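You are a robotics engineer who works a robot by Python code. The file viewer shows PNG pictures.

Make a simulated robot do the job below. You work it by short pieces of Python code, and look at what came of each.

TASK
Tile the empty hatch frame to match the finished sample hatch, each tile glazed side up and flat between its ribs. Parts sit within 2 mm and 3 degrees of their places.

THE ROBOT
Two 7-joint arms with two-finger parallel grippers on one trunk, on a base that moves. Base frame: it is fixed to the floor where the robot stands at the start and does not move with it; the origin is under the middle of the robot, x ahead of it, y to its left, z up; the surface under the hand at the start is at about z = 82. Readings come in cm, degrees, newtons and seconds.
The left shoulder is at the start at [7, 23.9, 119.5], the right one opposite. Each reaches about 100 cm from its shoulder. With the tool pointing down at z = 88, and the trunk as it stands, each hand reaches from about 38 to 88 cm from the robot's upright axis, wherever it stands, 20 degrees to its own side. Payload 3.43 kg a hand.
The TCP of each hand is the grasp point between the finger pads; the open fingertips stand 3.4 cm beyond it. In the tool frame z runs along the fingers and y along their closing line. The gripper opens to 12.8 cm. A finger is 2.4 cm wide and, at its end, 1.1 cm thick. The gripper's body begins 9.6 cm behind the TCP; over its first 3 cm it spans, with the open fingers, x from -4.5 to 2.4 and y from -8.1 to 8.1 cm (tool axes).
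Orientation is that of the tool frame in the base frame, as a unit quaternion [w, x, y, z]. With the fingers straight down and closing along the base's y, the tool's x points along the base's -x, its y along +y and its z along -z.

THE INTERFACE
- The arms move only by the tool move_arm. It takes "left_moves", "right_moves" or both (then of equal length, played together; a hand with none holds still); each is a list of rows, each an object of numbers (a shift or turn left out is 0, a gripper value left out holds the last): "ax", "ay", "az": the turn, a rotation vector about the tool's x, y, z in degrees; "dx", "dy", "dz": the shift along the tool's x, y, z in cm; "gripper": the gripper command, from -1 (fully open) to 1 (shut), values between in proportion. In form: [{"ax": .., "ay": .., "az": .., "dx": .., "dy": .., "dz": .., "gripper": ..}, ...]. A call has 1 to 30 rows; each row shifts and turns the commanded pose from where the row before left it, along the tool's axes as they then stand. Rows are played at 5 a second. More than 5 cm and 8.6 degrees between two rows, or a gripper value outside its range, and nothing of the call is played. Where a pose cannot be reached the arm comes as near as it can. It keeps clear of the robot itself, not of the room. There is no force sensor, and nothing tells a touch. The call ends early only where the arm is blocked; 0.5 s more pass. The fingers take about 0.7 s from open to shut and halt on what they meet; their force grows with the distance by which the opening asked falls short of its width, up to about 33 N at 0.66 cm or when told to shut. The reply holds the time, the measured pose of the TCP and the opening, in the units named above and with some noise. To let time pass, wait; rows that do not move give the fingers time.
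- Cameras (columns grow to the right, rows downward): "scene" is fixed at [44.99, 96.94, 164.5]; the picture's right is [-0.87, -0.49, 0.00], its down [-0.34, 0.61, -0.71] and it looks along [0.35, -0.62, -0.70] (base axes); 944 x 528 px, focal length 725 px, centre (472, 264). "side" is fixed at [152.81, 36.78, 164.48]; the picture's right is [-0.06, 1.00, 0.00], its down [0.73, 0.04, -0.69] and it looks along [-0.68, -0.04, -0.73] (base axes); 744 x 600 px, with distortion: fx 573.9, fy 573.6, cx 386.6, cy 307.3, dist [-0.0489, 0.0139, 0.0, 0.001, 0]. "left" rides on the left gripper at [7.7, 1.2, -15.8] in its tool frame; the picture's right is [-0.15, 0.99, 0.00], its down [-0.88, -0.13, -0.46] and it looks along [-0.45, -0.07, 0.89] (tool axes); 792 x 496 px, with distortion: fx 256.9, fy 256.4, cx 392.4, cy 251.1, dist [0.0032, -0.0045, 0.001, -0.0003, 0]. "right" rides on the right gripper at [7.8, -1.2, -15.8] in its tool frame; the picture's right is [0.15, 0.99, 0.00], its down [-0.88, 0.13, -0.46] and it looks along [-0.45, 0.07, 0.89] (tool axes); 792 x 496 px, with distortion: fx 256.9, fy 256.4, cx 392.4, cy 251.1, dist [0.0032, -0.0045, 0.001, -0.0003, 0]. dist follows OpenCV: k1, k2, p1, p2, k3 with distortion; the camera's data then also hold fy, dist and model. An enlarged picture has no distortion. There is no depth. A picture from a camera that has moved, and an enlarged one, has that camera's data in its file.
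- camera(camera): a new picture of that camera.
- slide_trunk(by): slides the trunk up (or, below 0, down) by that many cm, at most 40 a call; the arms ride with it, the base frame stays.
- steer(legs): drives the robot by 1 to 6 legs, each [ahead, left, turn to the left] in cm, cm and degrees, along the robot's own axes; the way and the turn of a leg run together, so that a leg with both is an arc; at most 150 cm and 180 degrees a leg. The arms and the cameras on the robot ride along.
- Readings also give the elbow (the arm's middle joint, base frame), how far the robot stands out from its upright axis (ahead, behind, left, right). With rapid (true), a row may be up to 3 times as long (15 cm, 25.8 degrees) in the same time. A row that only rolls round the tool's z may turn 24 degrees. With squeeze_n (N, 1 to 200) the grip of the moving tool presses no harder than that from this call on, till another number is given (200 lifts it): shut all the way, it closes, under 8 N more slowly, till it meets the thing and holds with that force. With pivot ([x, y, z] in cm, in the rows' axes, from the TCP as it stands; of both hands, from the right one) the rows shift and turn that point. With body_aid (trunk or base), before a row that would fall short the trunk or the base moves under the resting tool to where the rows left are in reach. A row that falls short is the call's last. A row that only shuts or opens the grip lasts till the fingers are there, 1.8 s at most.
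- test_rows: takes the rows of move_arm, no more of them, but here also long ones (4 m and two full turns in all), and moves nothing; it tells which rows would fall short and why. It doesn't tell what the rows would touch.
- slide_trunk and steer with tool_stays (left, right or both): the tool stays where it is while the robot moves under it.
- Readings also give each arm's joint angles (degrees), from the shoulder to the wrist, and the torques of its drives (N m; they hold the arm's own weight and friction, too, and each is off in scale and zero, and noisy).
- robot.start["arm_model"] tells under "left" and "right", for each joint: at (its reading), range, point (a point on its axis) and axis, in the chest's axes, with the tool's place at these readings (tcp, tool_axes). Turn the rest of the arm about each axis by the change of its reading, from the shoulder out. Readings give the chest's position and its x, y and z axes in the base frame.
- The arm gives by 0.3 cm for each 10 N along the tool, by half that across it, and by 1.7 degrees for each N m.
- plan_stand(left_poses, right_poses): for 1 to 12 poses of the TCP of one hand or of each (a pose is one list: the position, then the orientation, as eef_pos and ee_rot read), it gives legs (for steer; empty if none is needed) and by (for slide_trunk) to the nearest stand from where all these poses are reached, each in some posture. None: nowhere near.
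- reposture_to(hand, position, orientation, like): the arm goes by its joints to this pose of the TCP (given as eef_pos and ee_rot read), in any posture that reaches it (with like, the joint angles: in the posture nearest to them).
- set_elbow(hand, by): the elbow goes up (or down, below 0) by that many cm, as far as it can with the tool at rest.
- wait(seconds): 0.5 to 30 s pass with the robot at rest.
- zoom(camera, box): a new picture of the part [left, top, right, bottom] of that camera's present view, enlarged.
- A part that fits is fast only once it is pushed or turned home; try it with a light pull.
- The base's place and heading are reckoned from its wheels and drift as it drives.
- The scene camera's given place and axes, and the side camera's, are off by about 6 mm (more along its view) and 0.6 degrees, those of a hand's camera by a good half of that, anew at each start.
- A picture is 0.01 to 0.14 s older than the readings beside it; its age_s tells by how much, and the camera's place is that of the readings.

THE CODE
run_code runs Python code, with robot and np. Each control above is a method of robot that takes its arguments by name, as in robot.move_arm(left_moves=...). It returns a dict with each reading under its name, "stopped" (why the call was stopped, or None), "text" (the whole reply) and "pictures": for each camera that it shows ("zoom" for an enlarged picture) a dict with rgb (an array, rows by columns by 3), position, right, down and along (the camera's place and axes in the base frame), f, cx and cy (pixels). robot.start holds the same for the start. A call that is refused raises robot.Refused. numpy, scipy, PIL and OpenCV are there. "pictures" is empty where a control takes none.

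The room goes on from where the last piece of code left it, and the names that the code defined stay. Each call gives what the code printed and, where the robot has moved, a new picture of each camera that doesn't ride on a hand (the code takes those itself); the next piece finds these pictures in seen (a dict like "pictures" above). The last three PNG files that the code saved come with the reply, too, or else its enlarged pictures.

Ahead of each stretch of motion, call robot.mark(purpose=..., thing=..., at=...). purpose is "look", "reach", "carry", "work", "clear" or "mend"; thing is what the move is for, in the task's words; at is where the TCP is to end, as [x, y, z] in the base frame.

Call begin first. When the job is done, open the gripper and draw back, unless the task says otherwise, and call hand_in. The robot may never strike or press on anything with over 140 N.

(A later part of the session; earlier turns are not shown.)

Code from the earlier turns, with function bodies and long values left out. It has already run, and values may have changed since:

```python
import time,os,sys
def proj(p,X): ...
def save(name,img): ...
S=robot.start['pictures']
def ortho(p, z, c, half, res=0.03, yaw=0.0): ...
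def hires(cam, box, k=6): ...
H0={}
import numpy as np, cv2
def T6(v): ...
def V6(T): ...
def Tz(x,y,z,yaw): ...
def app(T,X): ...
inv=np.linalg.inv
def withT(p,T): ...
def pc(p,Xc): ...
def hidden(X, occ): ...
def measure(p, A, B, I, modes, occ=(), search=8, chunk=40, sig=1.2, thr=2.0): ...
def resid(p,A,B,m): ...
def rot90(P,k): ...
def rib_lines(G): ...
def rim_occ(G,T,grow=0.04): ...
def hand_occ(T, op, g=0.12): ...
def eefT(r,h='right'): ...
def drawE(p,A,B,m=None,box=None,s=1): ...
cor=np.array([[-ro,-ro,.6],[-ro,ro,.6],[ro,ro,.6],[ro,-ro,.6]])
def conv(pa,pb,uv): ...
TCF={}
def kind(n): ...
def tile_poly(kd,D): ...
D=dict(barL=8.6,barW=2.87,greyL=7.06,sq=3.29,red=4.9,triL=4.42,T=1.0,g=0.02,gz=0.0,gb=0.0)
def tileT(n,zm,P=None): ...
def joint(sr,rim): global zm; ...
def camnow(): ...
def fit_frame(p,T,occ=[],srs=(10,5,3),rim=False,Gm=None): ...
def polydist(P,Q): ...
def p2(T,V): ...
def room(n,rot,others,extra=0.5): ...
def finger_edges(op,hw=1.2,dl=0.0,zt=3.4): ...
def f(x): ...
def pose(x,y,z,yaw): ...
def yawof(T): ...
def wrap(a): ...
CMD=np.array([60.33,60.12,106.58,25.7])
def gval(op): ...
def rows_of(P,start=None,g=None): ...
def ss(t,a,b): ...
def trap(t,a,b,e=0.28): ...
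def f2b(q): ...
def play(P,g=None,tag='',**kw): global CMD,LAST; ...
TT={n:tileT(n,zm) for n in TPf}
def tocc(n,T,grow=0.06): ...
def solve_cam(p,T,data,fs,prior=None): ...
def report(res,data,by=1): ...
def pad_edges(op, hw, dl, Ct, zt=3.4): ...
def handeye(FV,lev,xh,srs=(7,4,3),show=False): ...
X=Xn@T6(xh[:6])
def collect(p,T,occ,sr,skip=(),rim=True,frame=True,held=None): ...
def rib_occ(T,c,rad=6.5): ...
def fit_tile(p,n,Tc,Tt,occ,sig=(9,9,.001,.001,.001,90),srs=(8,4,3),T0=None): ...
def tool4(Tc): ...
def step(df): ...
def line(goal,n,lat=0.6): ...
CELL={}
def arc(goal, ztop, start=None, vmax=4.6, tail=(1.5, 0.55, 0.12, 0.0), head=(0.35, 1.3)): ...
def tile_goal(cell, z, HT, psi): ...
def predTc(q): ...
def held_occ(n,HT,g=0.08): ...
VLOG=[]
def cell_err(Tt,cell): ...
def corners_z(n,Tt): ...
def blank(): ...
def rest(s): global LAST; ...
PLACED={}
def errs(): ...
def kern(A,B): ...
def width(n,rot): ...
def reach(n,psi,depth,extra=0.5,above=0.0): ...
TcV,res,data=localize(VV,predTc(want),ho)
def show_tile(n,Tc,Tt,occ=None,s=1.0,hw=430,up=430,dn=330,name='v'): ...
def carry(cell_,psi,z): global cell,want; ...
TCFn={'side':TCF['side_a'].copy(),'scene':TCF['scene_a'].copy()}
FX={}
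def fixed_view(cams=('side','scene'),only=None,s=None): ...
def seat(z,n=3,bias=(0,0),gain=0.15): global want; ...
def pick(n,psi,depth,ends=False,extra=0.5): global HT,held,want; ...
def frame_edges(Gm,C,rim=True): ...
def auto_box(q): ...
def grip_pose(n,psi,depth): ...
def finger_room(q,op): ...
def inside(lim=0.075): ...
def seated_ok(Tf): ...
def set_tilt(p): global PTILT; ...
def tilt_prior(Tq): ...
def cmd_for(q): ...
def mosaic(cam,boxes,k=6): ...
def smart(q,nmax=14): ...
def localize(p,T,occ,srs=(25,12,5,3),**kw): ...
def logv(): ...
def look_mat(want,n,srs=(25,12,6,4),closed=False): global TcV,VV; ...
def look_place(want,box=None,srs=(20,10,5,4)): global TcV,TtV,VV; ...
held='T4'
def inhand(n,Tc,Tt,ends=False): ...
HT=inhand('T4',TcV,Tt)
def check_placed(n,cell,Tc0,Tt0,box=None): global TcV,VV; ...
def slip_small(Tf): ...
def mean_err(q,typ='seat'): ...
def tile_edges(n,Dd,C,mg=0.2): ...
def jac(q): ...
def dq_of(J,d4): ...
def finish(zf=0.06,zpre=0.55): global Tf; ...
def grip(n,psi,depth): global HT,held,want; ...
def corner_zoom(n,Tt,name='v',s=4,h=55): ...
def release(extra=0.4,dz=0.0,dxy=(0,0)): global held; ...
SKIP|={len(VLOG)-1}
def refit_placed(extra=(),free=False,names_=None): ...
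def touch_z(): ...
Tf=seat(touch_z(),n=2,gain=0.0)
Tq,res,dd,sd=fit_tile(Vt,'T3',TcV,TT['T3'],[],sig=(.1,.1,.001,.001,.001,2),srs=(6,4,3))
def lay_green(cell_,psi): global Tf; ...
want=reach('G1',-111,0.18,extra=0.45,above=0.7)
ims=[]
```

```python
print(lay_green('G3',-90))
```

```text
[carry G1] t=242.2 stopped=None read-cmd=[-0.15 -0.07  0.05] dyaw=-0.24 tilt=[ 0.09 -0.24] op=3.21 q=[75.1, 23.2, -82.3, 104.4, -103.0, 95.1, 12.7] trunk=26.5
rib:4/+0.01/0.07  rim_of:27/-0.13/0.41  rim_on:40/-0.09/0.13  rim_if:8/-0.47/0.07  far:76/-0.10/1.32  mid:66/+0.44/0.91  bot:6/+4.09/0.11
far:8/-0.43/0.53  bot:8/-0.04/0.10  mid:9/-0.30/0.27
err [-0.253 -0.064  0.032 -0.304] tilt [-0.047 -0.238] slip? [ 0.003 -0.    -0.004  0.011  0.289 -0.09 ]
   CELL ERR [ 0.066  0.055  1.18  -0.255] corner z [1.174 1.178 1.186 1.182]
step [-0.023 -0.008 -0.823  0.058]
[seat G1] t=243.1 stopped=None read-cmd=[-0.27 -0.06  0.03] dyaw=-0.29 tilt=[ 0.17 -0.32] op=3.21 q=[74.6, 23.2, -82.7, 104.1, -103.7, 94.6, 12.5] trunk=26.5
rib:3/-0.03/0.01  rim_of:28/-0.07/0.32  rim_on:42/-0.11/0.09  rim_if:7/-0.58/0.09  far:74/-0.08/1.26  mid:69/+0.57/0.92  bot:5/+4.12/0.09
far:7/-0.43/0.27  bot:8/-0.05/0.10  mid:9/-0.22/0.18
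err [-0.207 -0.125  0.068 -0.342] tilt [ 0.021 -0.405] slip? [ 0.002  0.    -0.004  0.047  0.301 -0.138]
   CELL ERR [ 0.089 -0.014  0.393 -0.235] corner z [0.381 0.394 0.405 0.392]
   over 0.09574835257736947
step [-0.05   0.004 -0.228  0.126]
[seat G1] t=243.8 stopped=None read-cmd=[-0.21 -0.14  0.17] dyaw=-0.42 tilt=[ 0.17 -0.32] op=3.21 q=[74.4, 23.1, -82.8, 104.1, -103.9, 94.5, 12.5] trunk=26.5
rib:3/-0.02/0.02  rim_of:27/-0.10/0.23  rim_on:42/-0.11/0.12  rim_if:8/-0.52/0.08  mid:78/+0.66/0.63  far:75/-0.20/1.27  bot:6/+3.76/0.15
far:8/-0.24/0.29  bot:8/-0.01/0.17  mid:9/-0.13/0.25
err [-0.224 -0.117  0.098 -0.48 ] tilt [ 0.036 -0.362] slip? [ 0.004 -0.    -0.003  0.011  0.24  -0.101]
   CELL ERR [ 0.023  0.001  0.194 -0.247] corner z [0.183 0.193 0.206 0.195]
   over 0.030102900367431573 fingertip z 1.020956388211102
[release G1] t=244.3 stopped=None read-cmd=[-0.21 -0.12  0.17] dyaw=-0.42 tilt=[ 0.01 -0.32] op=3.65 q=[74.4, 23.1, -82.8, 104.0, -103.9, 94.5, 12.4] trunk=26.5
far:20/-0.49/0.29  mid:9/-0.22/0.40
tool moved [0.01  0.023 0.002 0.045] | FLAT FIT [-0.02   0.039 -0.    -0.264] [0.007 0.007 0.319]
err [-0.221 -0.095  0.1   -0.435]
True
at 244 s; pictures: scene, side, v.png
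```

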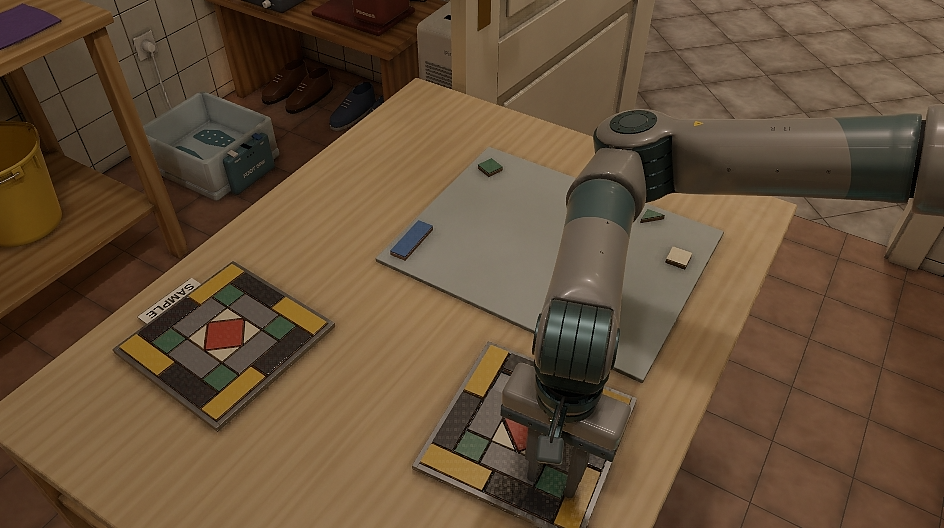

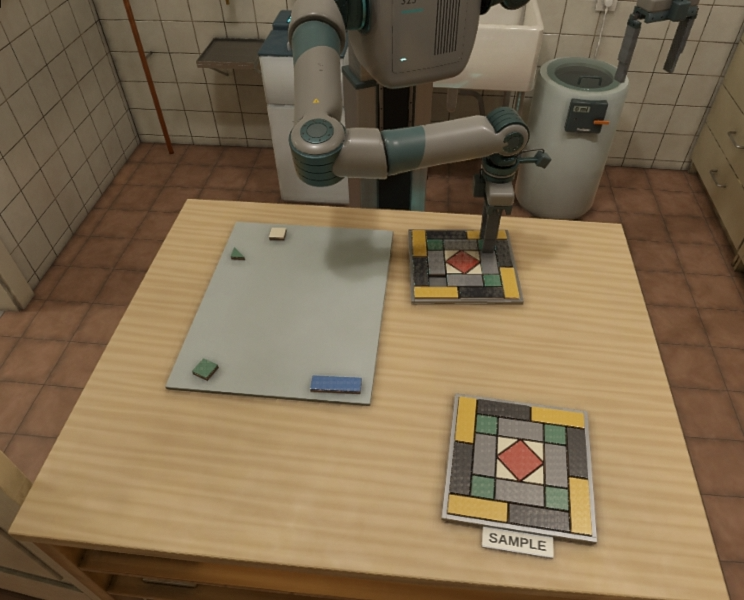

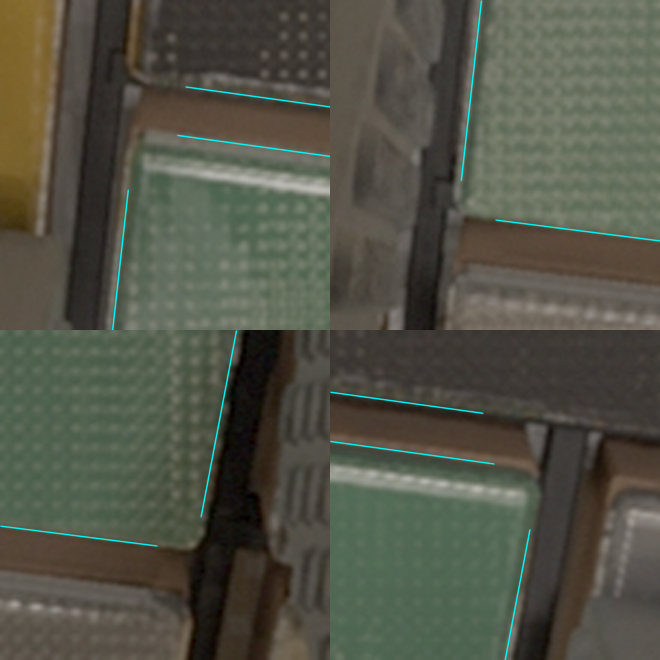

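```python
want=reach('G4',-116,0.19,extra=0.45,above=0.7);Tt=look_mat(want,'G4')
want=grip_pose('G4',-116,0.19);goal=cmd_for(want);df=want-tool4(TcV);df[3]=wrap(df[3]);goal=goal+0.15*(step(df)-goal)
P=line(goal,3);P=np.r_[P,P[-1:]];play(P,[None]*3+[1.0],'grip G4',squeeze_n=8)
Tt=look_mat(want,'G4',closed=False,srs=(14,8,5,3));SKIP.add(len(VLOG)-1);HT=inhand('G4',TcV,Tt);held='G4'
def tips(n):
    ims=[]
    for cam in('side','scene'):
        Tx=TCF[cam+'_a'];u=proj(withT(S[cam],inv(Tx)),[*TT[n][:2,3],1.2]);q=hires(cam,[u[0]-25,u[1]-20,u[0]+25,u[1]+20]);c=pc(q,app(Tx,[*TT[n][:2,3],1.2])).astype(int)
        im=cv2.resize(np.clip(255*(q['rgb'][c[1]-90:c[1]+80,c[0]-120:c[0]+120]/255.)**0.55,0,255).astype(np.uint8),None,fx=3,fy=3,interpolation=cv2.INTER_CUBIC)
        Tft=inv(TcV)@inv(X)
        for sy in(-1,1):
            for sx in(-1,1):
                w=(pc(q,app(Tx@Tft,[sx*1.17,sy*(1.61+.07),3.4]))-[c[0]-120,c[1]-90])*3;cv2.circle(im,tuple(((w-.5)*16).astype(int).tolist()),32,(255,0,0),-1,cv2.LINE_AA,4)
        ims.append(im)
    save('v',np.concatenate(ims,1))
tips('G4');corner_zoom('G4',inv(TcV)@inv(X)@HT,'v2',s=3)
```

```text
room [('B', 18.78), ('B', 16.81)]
[reach G4] t=250.1 stopped=None read-cmd=[-0.32 -0.33  0.17] dyaw=0.14 tilt=[-0.32  0.07] op=4.02 q=[77.3, 55.0, -77.0, 43.0, -96.7, 86.6, -53.7] trunk=26.5
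far:2/-0.16/0.00  bot:5/+0.03/0.24  mid:5/-0.11/0.29
tool-want [-0.075 -0.123  0.034  0.177] tilt [-0.398 -0.01 ] tile moved [-0.    -0.003 -0.181]
[grip G4] t=251.9 stopped=None read-cmd=[-0.51 -0.31  0.07] dyaw=-0.19 tilt=[-0.07 -0.32] op=3.22 q=[76.7, 55.0, -77.0, 43.4, -96.8, 85.7, -52.8] trunk=26.5
bot:5/+0.11/0.02  mid:5/-0.11/0.05
tool-want [ 0.009  0.018 -0.007  0.01 ] tilt [-0.166 -0.341] tile moved [ 0.    -0.    -0.015]
bot:8/+0.11/0.08  mid:9/-0.08/0.12
in hand [ 0.008 -0.     4.168] [-0.003  0.379 -0.   ] depth 0.197
at 252 s; pictures: scene, side, v.png, v2.png
```

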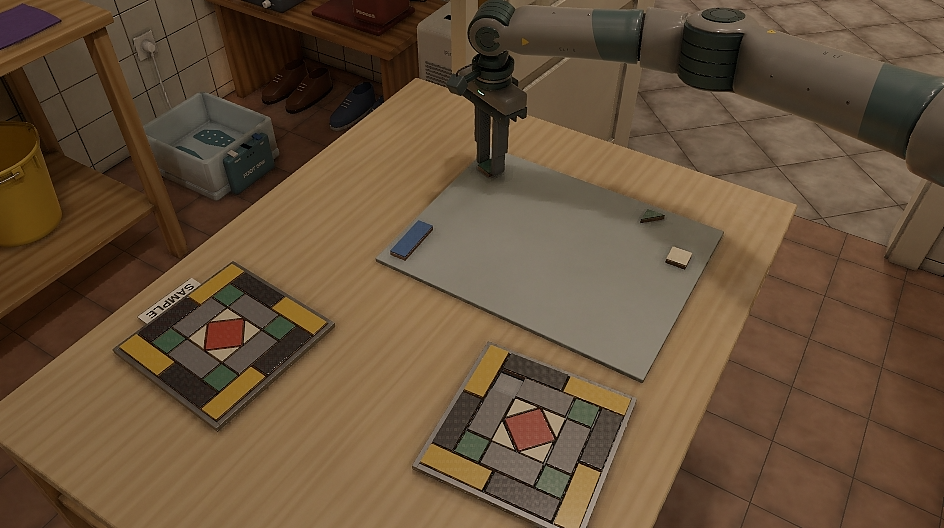

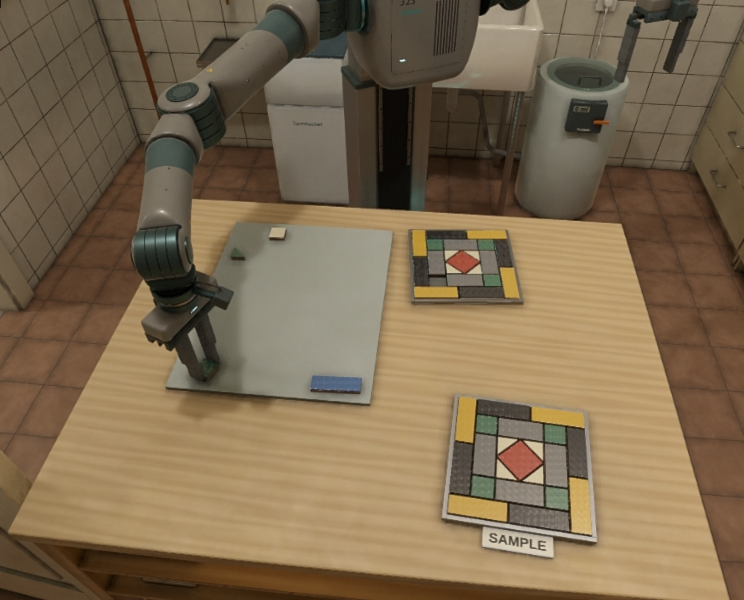

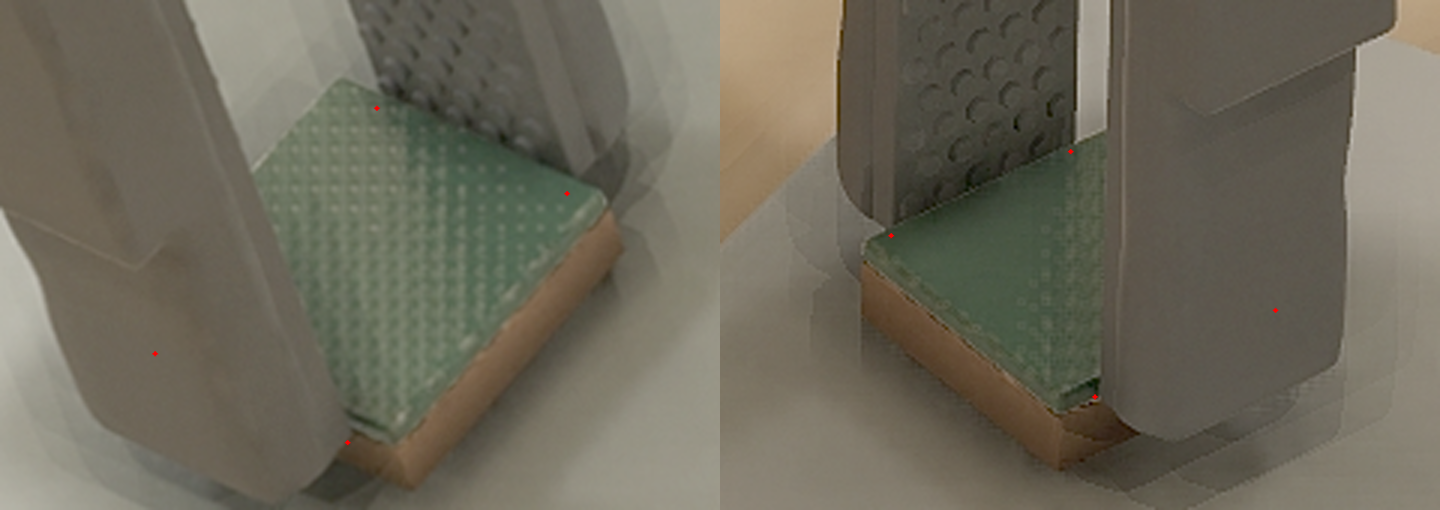

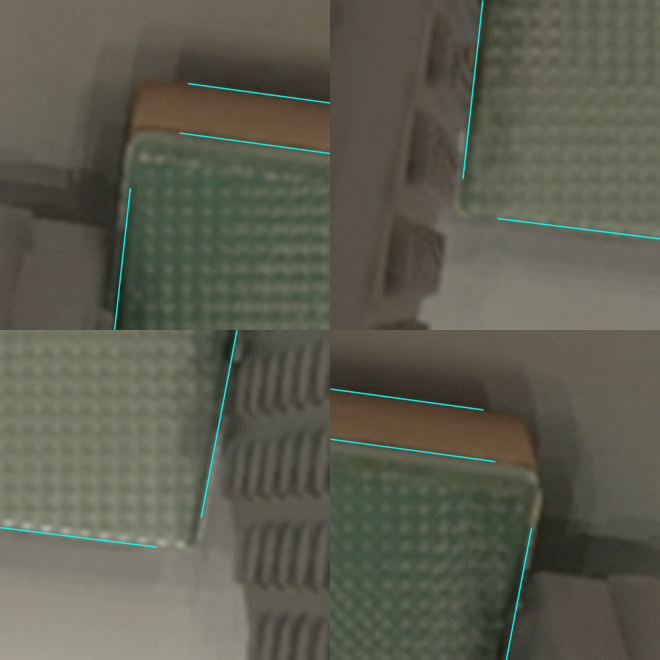

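```python
print(lay_green('G1',-90))
```

```text
[carry G4] t=256.8 stopped=None read-cmd=[-0.25 -0.19  0.13] dyaw=-0.26 tilt=[-0.08  0.08] op=3.22 q=[74.6, 37.5, -79.5, 99.3, -101.9, 92.8, -6.7] trunk=26.5
rib:108/-0.08/0.53  rim_of:93/+0.04/0.18  far:247/-0.13/1.07  bot:52/+0.15/0.17  mid:144/-0.24/1.16
far:7/-0.16/0.07  bot:8/-0.00/0.29  mid:9/-0.20/0.14
err [-0.366 -0.224  0.042 -0.443] tilt [-0.178  0.077] slip? [ 0.003 -0.    -0.002  0.012  0.175 -0.066]
   CELL ERR [-0.119 -0.035  1.202 -0.212] corner z [1.22  1.194 1.184 1.21 ]
step [ 0.021  0.016 -0.77   0.048]
[seat G4] t=257.9 stopped=None read-cmd=[-0.23 -0.12 -0.07] dyaw=-0.31 tilt=[-0.08  0.08] op=3.22 q=[74.6, 37.5, -80.8, 98.7, -102.1, 91.3, -7.0] trunk=26.5
rib:102/-0.04/0.62  rim_of:95/+0.03/0.16  far:262/-0.29/1.15  bot:56/+0.18/0.19  mid:135/-0.16/1.25
far:8/+0.02/0.08  bot:8/-0.01/0.02  mid:9/-0.08/0.11
err [-0.263 -0.201 -0.03  -0.472] tilt [-0.18   0.087] slip? [ 0.009 -0.     0.    -0.006 -0.015 -0.035]
   CELL ERR [ 0.006  0.003  0.36  -0.194] corner z [0.378 0.352 0.341 0.368]
   over 0.011297077277949263
step [-0.005 -0.002 -0.178  0.102]
[seat G4] t=258.4 stopped=None read-cmd=[-0.32 -0.16  0.21] dyaw=0.00 tilt=[-0.16 -0.  ] op=3.22 q=[74.6, 37.4, -80.9, 98.6, -102.2, 91.3, -7.5] trunk=26.5
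rib:100/-0.03/0.60  rim_of:95/+0.02/0.17  far:262/-0.30/1.16  bot:55/+0.19/0.16  mid:144/-0.24/1.36
far:8/-0.13/0.14  bot:4/-0.04/0.25  mid:9/-0.09/0.13
err [-0.269 -0.166  0.046 -0.091] tilt [-0.205  0.031] slip? [ 0.008 -0.    -0.001  0.002  0.096 -0.049]
   CELL ERR [-0.005  0.035  0.258  0.29 ] corner z [0.276 0.252 0.24  0.264]
   over 0.0436163763464723 fingertip z 1.026104998247018
[release G4] t=259.0 stopped=None read-cmd=[-0.33 -0.16  0.21] dyaw=0.00 tilt=[0. 0.] op=3.59 q=[74.6, 37.4, -81.0, 98.6, -102.2, 91.2, -7.5] trunk=26.5
far:17/-0.19/0.29  mid:9/-0.16/0.27
tool moved [-0.002  0.002 -0.012  0.043] | FLAT FIT [-0.032  0.053 -0.     0.243] [0.006 0.008 0.313]
err [-0.264 -0.166  0.034 -0.047]
True
at 259 s; pictures: scene, side, v.png
```

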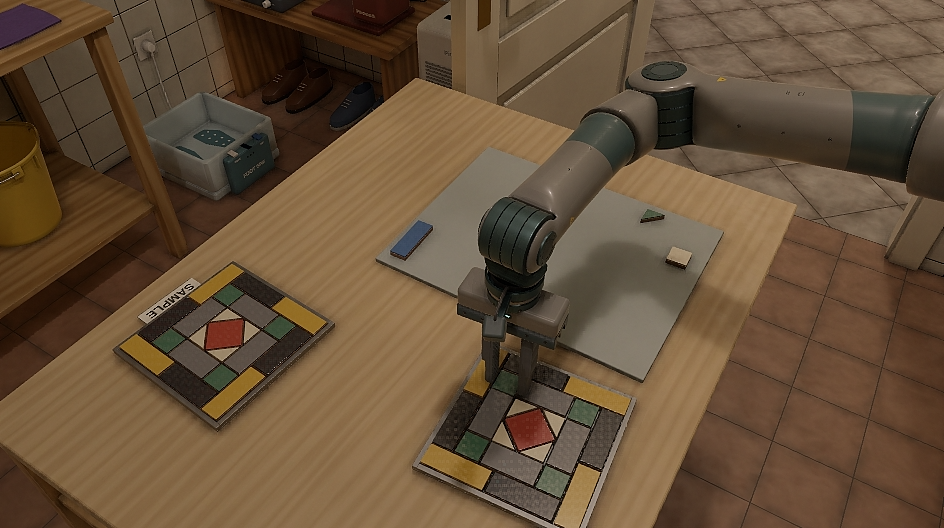

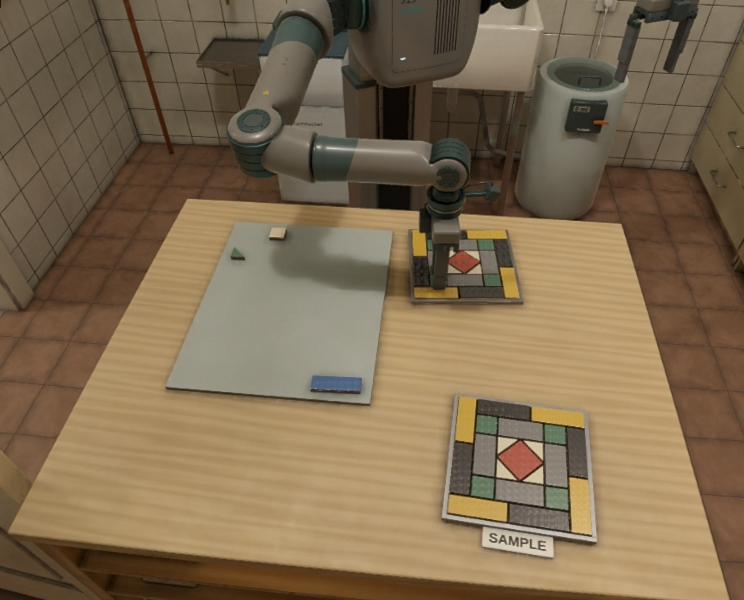

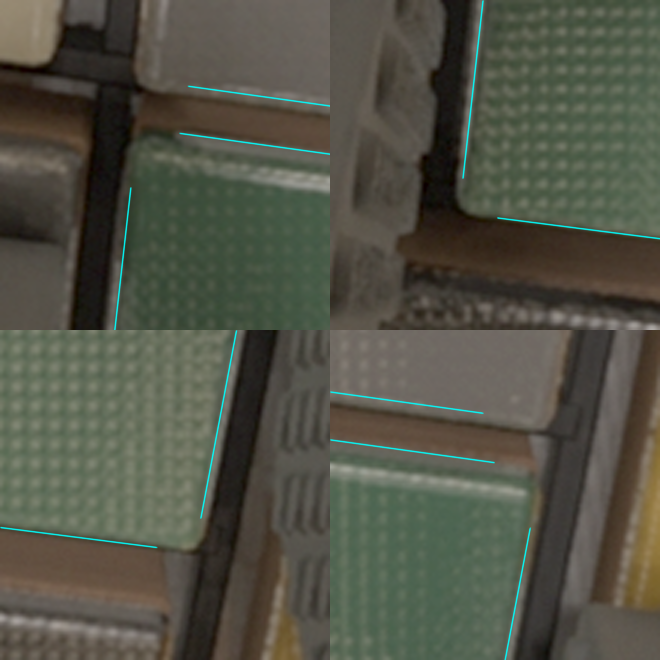

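```python
goal=CMD+[0,0,19,0]
robot.mark(purpose="clear",thing="tiled hatch frame",at=goal[:3].round(1).tolist())
dz=np.array([0.4,1.5,4,7.8,11.8,15.5,18,19]);P=CMD+dz[:,None]*np.array([0,0,1,0]);assert robot.test_rows(right_moves=rows_of(P))['text'].startswith('every')
q4=tool4(TcV)+[0,0,19,0]
play(P,[None,None]+[gval(o) for o in(5,7.5,10,12,12.8,12.8)],'clear')
u=app(predTc(q4),cor);u=u[:,:2]/u[:,2:]*256.6+[392.4,251.1];VV=hires('right',np.r_[u.min(0)-6,u.max(0)+6])
ho=hand_occ(inv(X),12.8,0.15);TcV,res,data=localize(VV,predTc(q4),ho,(14,7,4,3));report(res,data,0)
fixed_view()
FIN=refit_placed(extra=[(VV,TcV,ho)],free=True)
top=ortho(withT(VV,inv(TcV)),0.95,(0,0),11.6,0.025)
Ts=Tz(108.1,55.05,0,-6.1);smp=ortho(H0['side_s'],83.6,(108.1,55.05),11.6,0.025,-6.1)
save('top',np.concatenate([np.clip(255*(top/255.)**0.75,0,255),smp],1))
```

```text
[clear] t=261.1 stopped=None read-cmd=[-0.14  0.09 -0.03] dyaw=-0.08 tilt=[0.08 0.08] op=12.79 q=[94.4, 37.2, -80.9, 98.2, -85.0, 101.0, -5.7] trunk=26.5
rib:103/-0.06/0.53  rim_of:96/-0.12/0.25  rim_if:15/-1.03/0.67  far:133/+0.39/0.67  bot:33/-0.57/0.39  mid:60/-1.03/1.53
side frame moved [ 0.008 -0.007 -0.009] 56 0.39
scene frame moved [ 0.007 -0.009  0.011] 129 0.31
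K1 K1 err [0.01 0.07 0.02 0.16] |xy| 0.07 was [0.03 0.06 0.11] n 64 med 0.14 [0.03 0.04 0.01 0.  ]
K2 K0 err [-0.07  0.01  0.01 -0.01] |xy| 0.07 was [-0.06 -0.02  0.15] n 79 med 0.23 [ 0.01 -0.03  0.02  0.06]
K4 K2 err [-0.05  0.01 -0.01 -0.04] |xy| 0.05 was [-0.03 -0.03  0.15] n 63 med 0.22 [ 0.02  0.06 -0.03 -0.08]
K3 K3 err [ 0.05 -0.06  0.01 -0.16] |xy| 0.08 was [ 0.04 -0.07 -0.18] n 58 med 0.17 [ 0.01  0.06  0.01 -0.04]
Y1 Y0 err [-0.08  0.02 -0.02  0.13] |xy| 0.08 was [-0.05  0.03  0.02] n 70 med 0.26 [ 0.01  0.02 -0.04 -0.06]
Y3 Y2 err [-0.01  0.08  0.08 -0.6 ] |xy| 0.08 was [-0.02 -0.08  0.08] n 100 med 0.19 [ 0.2   0.2  -0.04 -0.04]
Y2 Y1 err [ 0.07 -0.06 -0.    0.01] |xy| 0.09 was [ 0.02 -0.05  0.05] n 104 med 0.25 [-0.01 -0.02  0.01  0.02]
Y4 Y3 err [-0.03  0.03 -0.01  0.67] |xy| 0.04 was [ 0.04 -0.01  0.15] n 99 med 0.23 [-0.03 -0.04  0.01  0.02]
T4 T0 err [-0.08 -0.01 -0.04 -0.67] |xy| 0.08 was [-0.06 -0.03 -0.1 ] n 59 med 0.35 [-0.15  0.19 -0.09]
T2 T2 err [0.05 0.08 0.   0.29] |xy| 0.09 was [0.06 0.08 0.07] n 40 med 0.26 [-0.03  0.04 -0.  ]
T3 T3 err [ 0.11  0.08 -0.01 -0.41] |xy| 0.14 was [ 0.1   0.04 -0.3 ] n 55 med 0.38 [ 0.05 -0.01 -0.04]
R1 R3 err [-0.01  0.03  0.02 -0.03] |xy| 0.03 was [-0.01  0.01 -0.05] n 70 med 0.20 [0.03 0.01 0.01 0.04]
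T1 T1 err [-0.1  -0.01  0.    0.15] |xy| 0.10 was [-0.11  0.01  0.03] n 31 med 0.44 [-0.01 -0.02  0.02]
R3 R1 err [-0.07 -0.04  0.02  0.19] |xy| 0.08 was [-0.07 -0.06  0.22] n 42 med 0.12 [ 0.02  0.05  0.02 -0.01]
R2 R0 err [ 0.06 -0.05  0.02 -0.07] |xy| 0.08 was [ 0.03 -0.07 -0.15] n 60 med 0.21 [ 0.02 -0.01  0.02  0.05]
R4 R2 err [-0.01 -0.01  0.01 -0.24] |xy| 0.01 was [-0.02 -0.01 -0.24] n 47 med 0.09 [-0.   -0.01  0.02  0.03]
D D err [-0.08  0.02  0.01 -0.24] |xy| 0.08 was [-0.07  0.01 -0.17] n 64 med 0.14 [ 0.02  0.02 -0.    0.  ]
G3 G2 err [ 0.    0.01  0.02 -0.5 ] |xy| 0.01 was [-0.   -0.01 -0.63] n 52 med 0.41 [-0.01 -0.    0.05  0.04]
G2 G0 err [0.05 0.02 0.01 0.35] |xy| 0.06 was [0.06 0.   0.14] n 55 med 0.44 [ 0.02 -0.03  0.01  0.06]
G1 G3 err [-0.02  0.04  0.04 -0.23] |xy| 0.05 was [-0.02  0.04 -0.26] n 71 med 0.23 [0.04 0.01 0.04 0.06]
G4 G1 err [-0.03  0.07  0.02  0.36] |xy| 0.08 was [-0.03  0.05  0.24] n 51 med 0.30 [ 0.03 -0.01 -0.    0.04]
at 261 s; pictures: scene, side, fx_side.png, fx_scene.png, top.png
```

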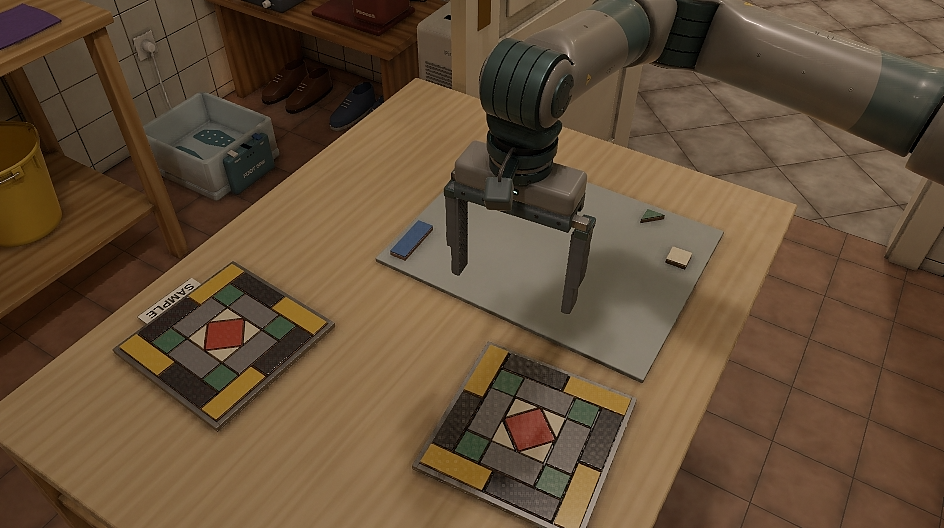

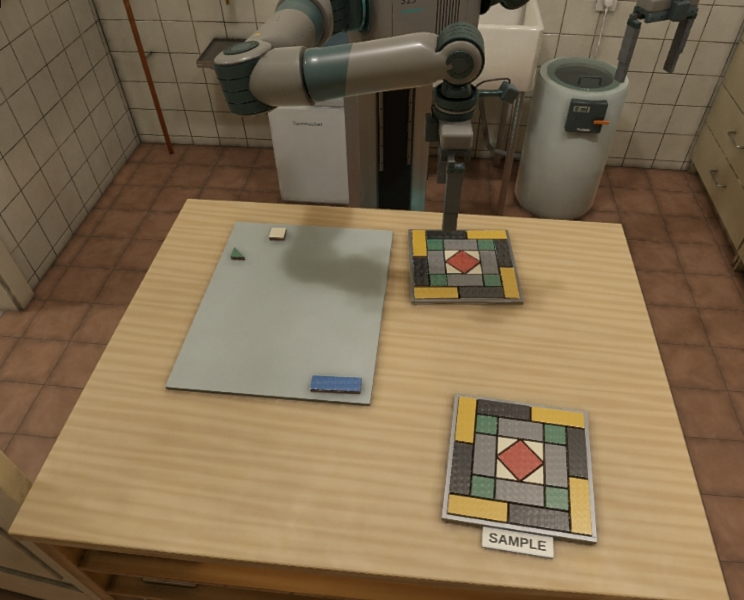

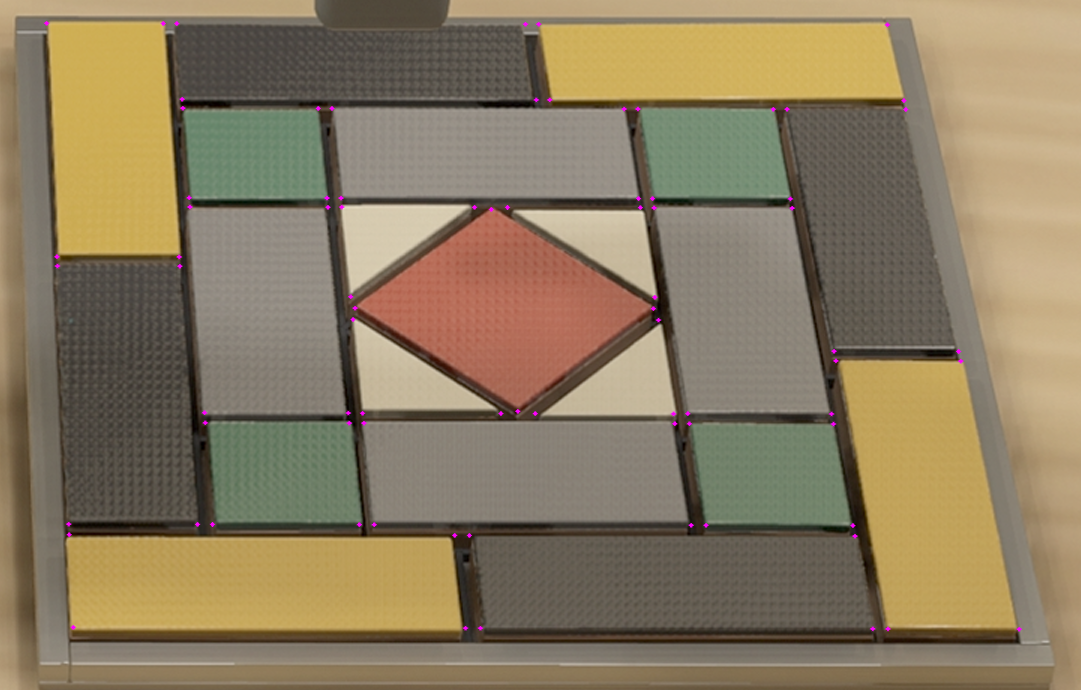

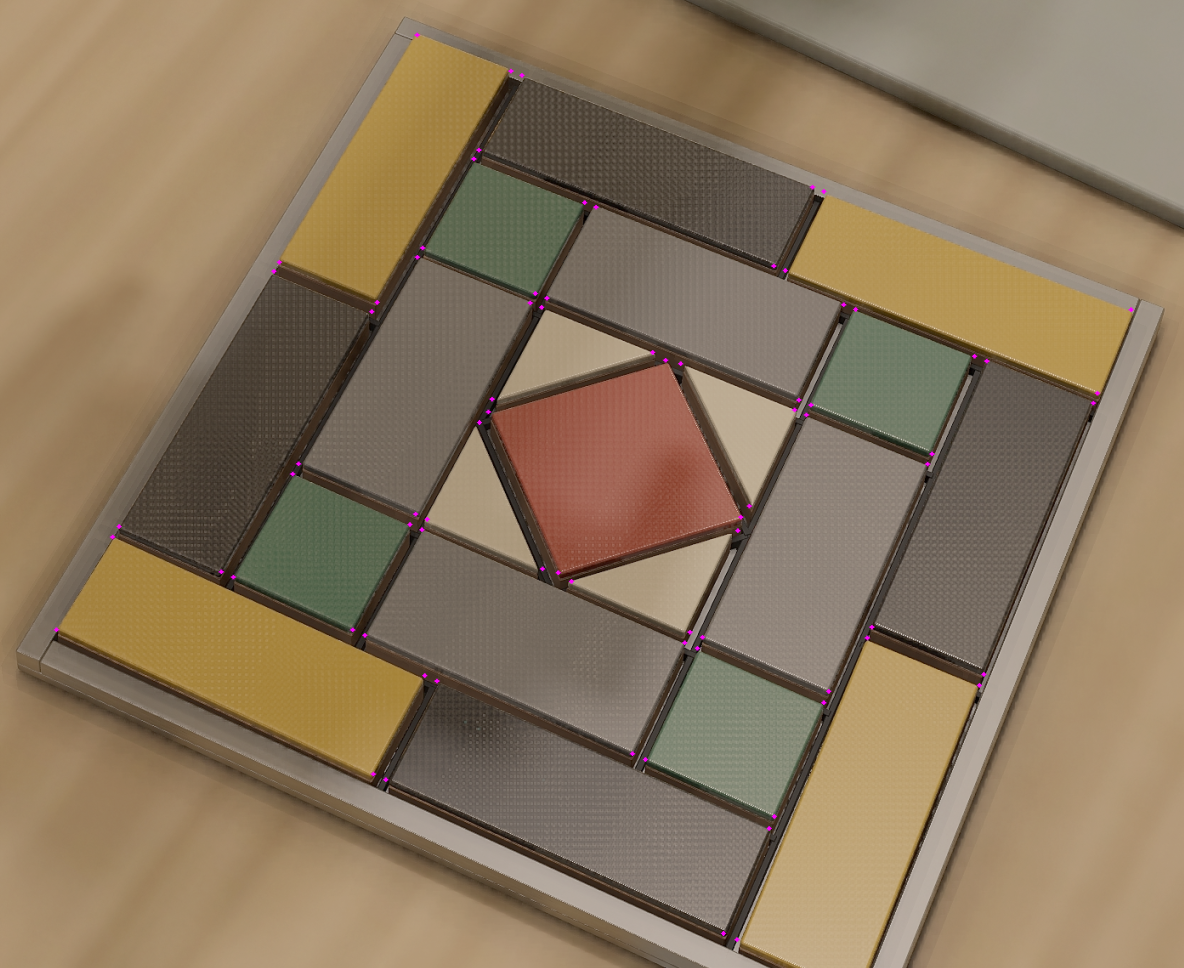

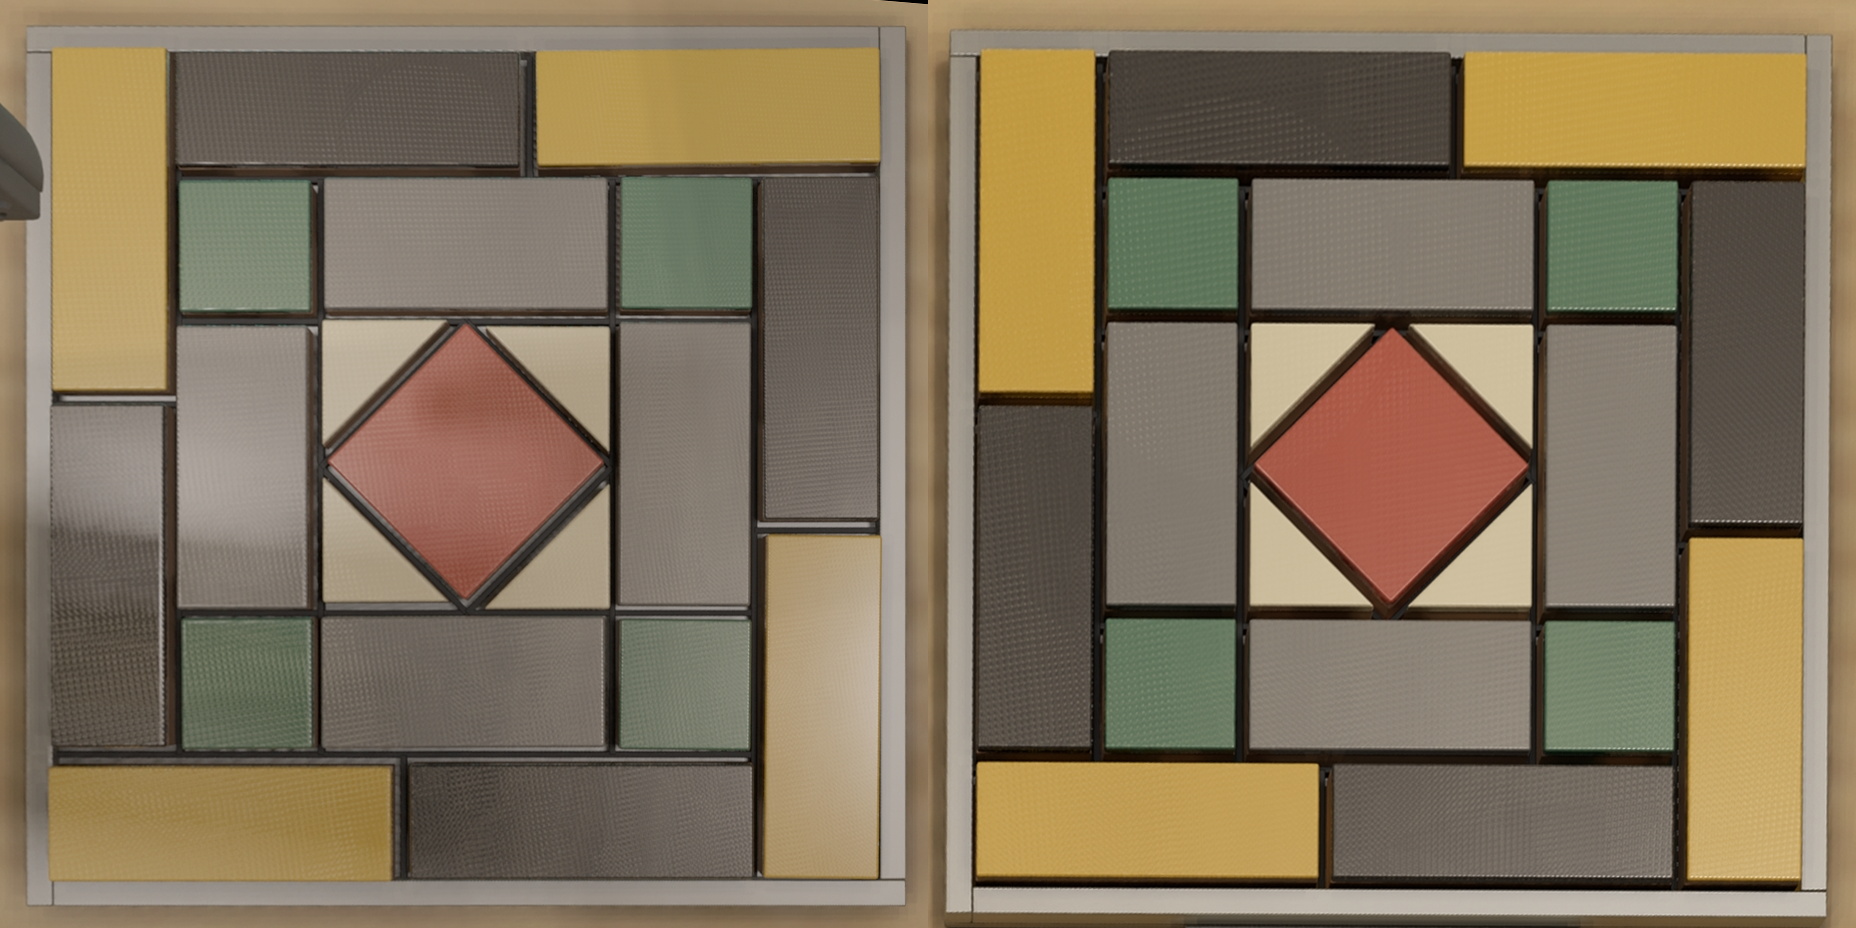

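```python
for n,T in FIN.items():
    e=cell_err(T,PLACED[n]);a,b,y=CELL[PLACED[n]];y=V6(TT[n])[5]-cell_err(TT[n],PLACED[n])[3];TT[n]=Tz(a+e[0],b+e[1],0,y+e[3])
TT['Y3']=Tz(6.07-0.01,8.93+0.06,0,V6(TT['Y3'])[5]);TT['T4']=Tz(-2.76-.08,-2.76-.04,0,135)
print('flat');F1=refit_placed(extra=[(VV,TcV,ho)],names_=['Y3','T4','T3']);TT.update(F1)
print('free');F2=refit_placed(extra=[(VV,TcV,ho)],free=True,names_=['Y3','T4','T3'])
def closeup(n,cam,sc,mg=0.7):
    p=FX[cam];Tc=TCFn[cam];V=tile_poly(kind(n),D);u=pc(p,app(Tc@TT[n],np.c_[V,np.full(len(V),.9)]));l,t=(u.min(0)-22).astype(int);r_,b_=(u.max(0)+28).astype(int)
    im=cv2.resize(np.clip(255*(p['rgb'][t:b_,l:r_]/255.)**0.65,0,255).astype(np.uint8),None,fx=sc,fy=sc,interpolation=cv2.INTER_CUBIC)
    for q in (u*0+pc(p,app(Tc@TT[n],np.c_[V,np.full(len(V),D['T'])]))-[l,t])*sc: cv2.circle(im,tuple(((q-.5)*16).astype(int).tolist()),32,(255,0,255),-1,cv2.LINE_AA,4)
    return im
def side_by_side(ims):
    H=max(i.shape[0] for i in ims);return np.concatenate([np.pad(i,((0,H-i.shape[0]),(0,6),(0,0))) for i in ims],1)
save('v',side_by_side([closeup('Y3','side',3),closeup('Y3','scene',2)]));save('v2',side_by_side([closeup('T4','side',5),closeup('T4','scene',3)]))
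```

```text
flat
Y3 Y2 err [-0.01  0.04 -0.   -0.5 ] |xy| 0.04 was [-0.01  0.06 -0.6 ] n 116 med 0.62 
T4 T0 err [-0.06 -0.03 -0.    0.07] |xy| 0.07 was [-0.08 -0.04  0.  ] n 65 med 0.46 
T3 T3 err [ 0.11  0.1   0.   -0.33] |xy| 0.15 was [ 0.11  0.08 -0.41] n 55 med 0.48 
free
Y3 Y2 err [-0.01  0.02  0.   -0.55] |xy| 0.02 was [-0.01  0.04 -0.5 ] n 119 med 0.29 [-0.04 -0.05  0.05  0.06]
T4 T0 err [-0.08 -0.01 -0.04 -0.66] |xy| 0.08 was [-0.06 -0.03  0.07] n 58 med 0.35 [-0.15  0.19 -0.09]
T3 T3 err [ 0.11  0.08 -0.01 -0.44] |xy| 0.14 was [ 0.11  0.1  -0.33] n 56 med 0.36 [ 0.05 -0.01 -0.03]
at 261 s; pictures: v.png, v2.png
```

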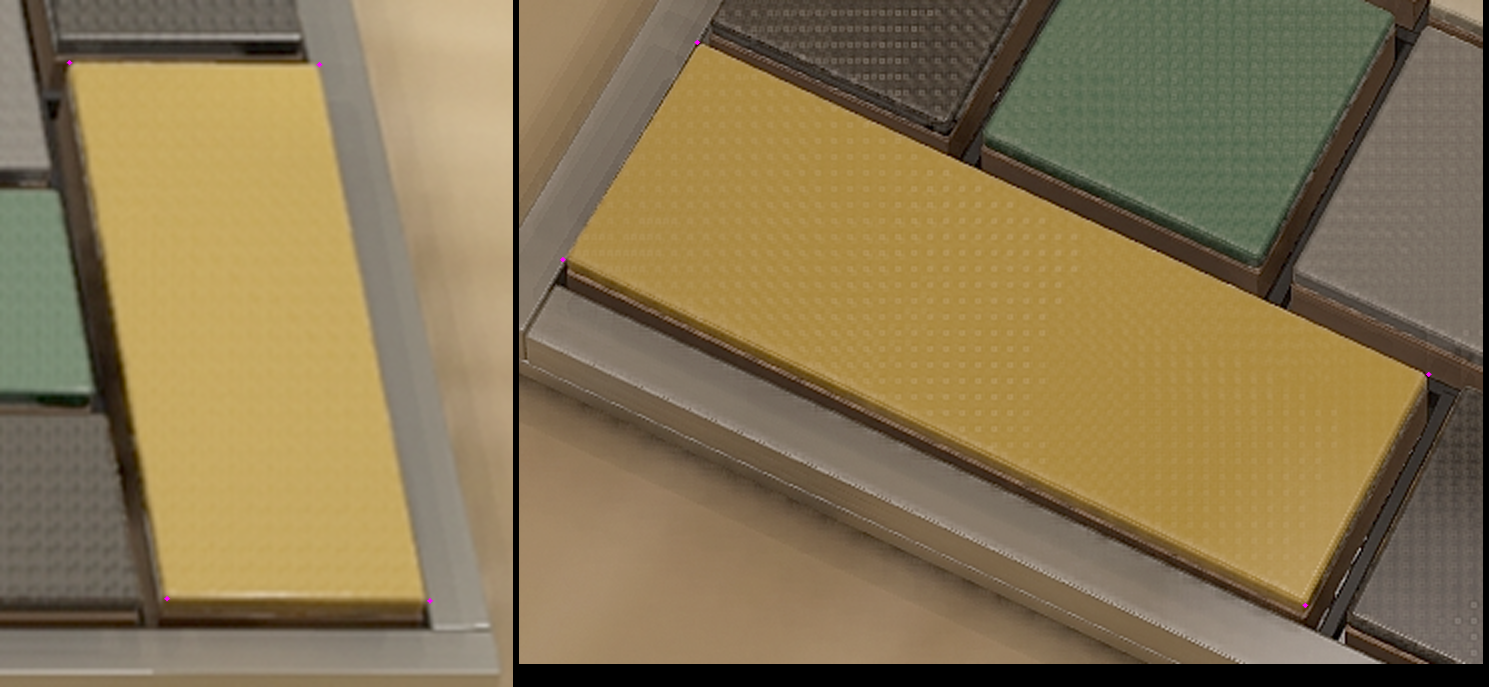

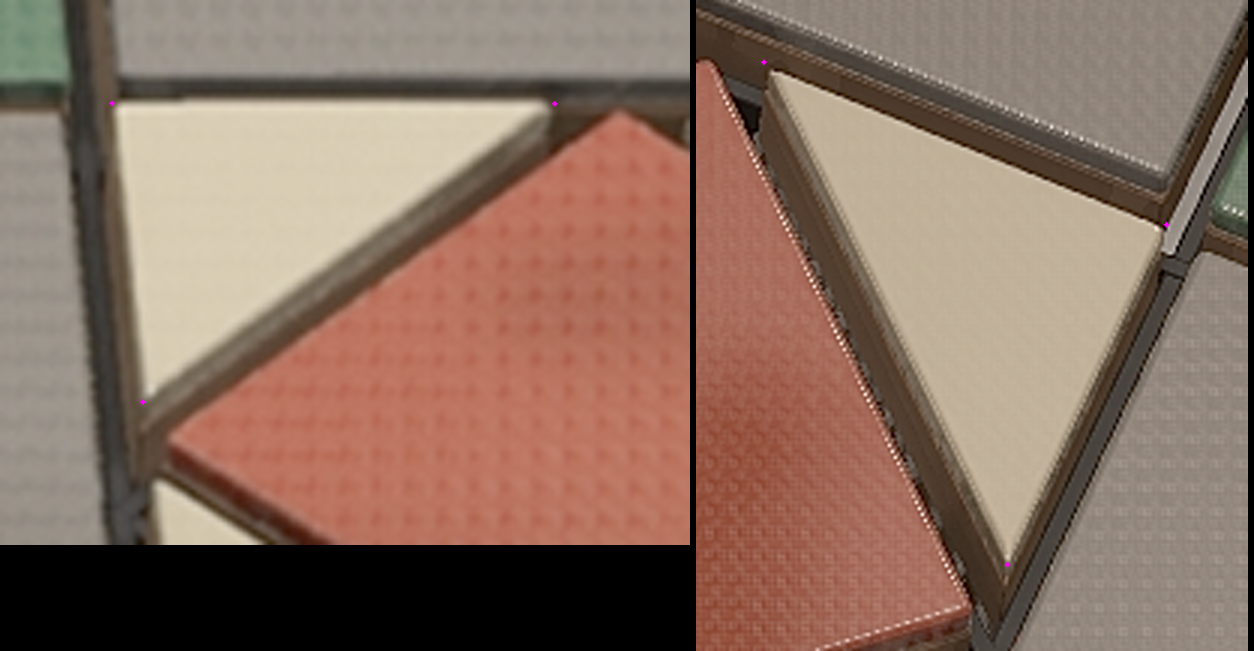

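Request:
hand_in()

```text
Handed in.
```

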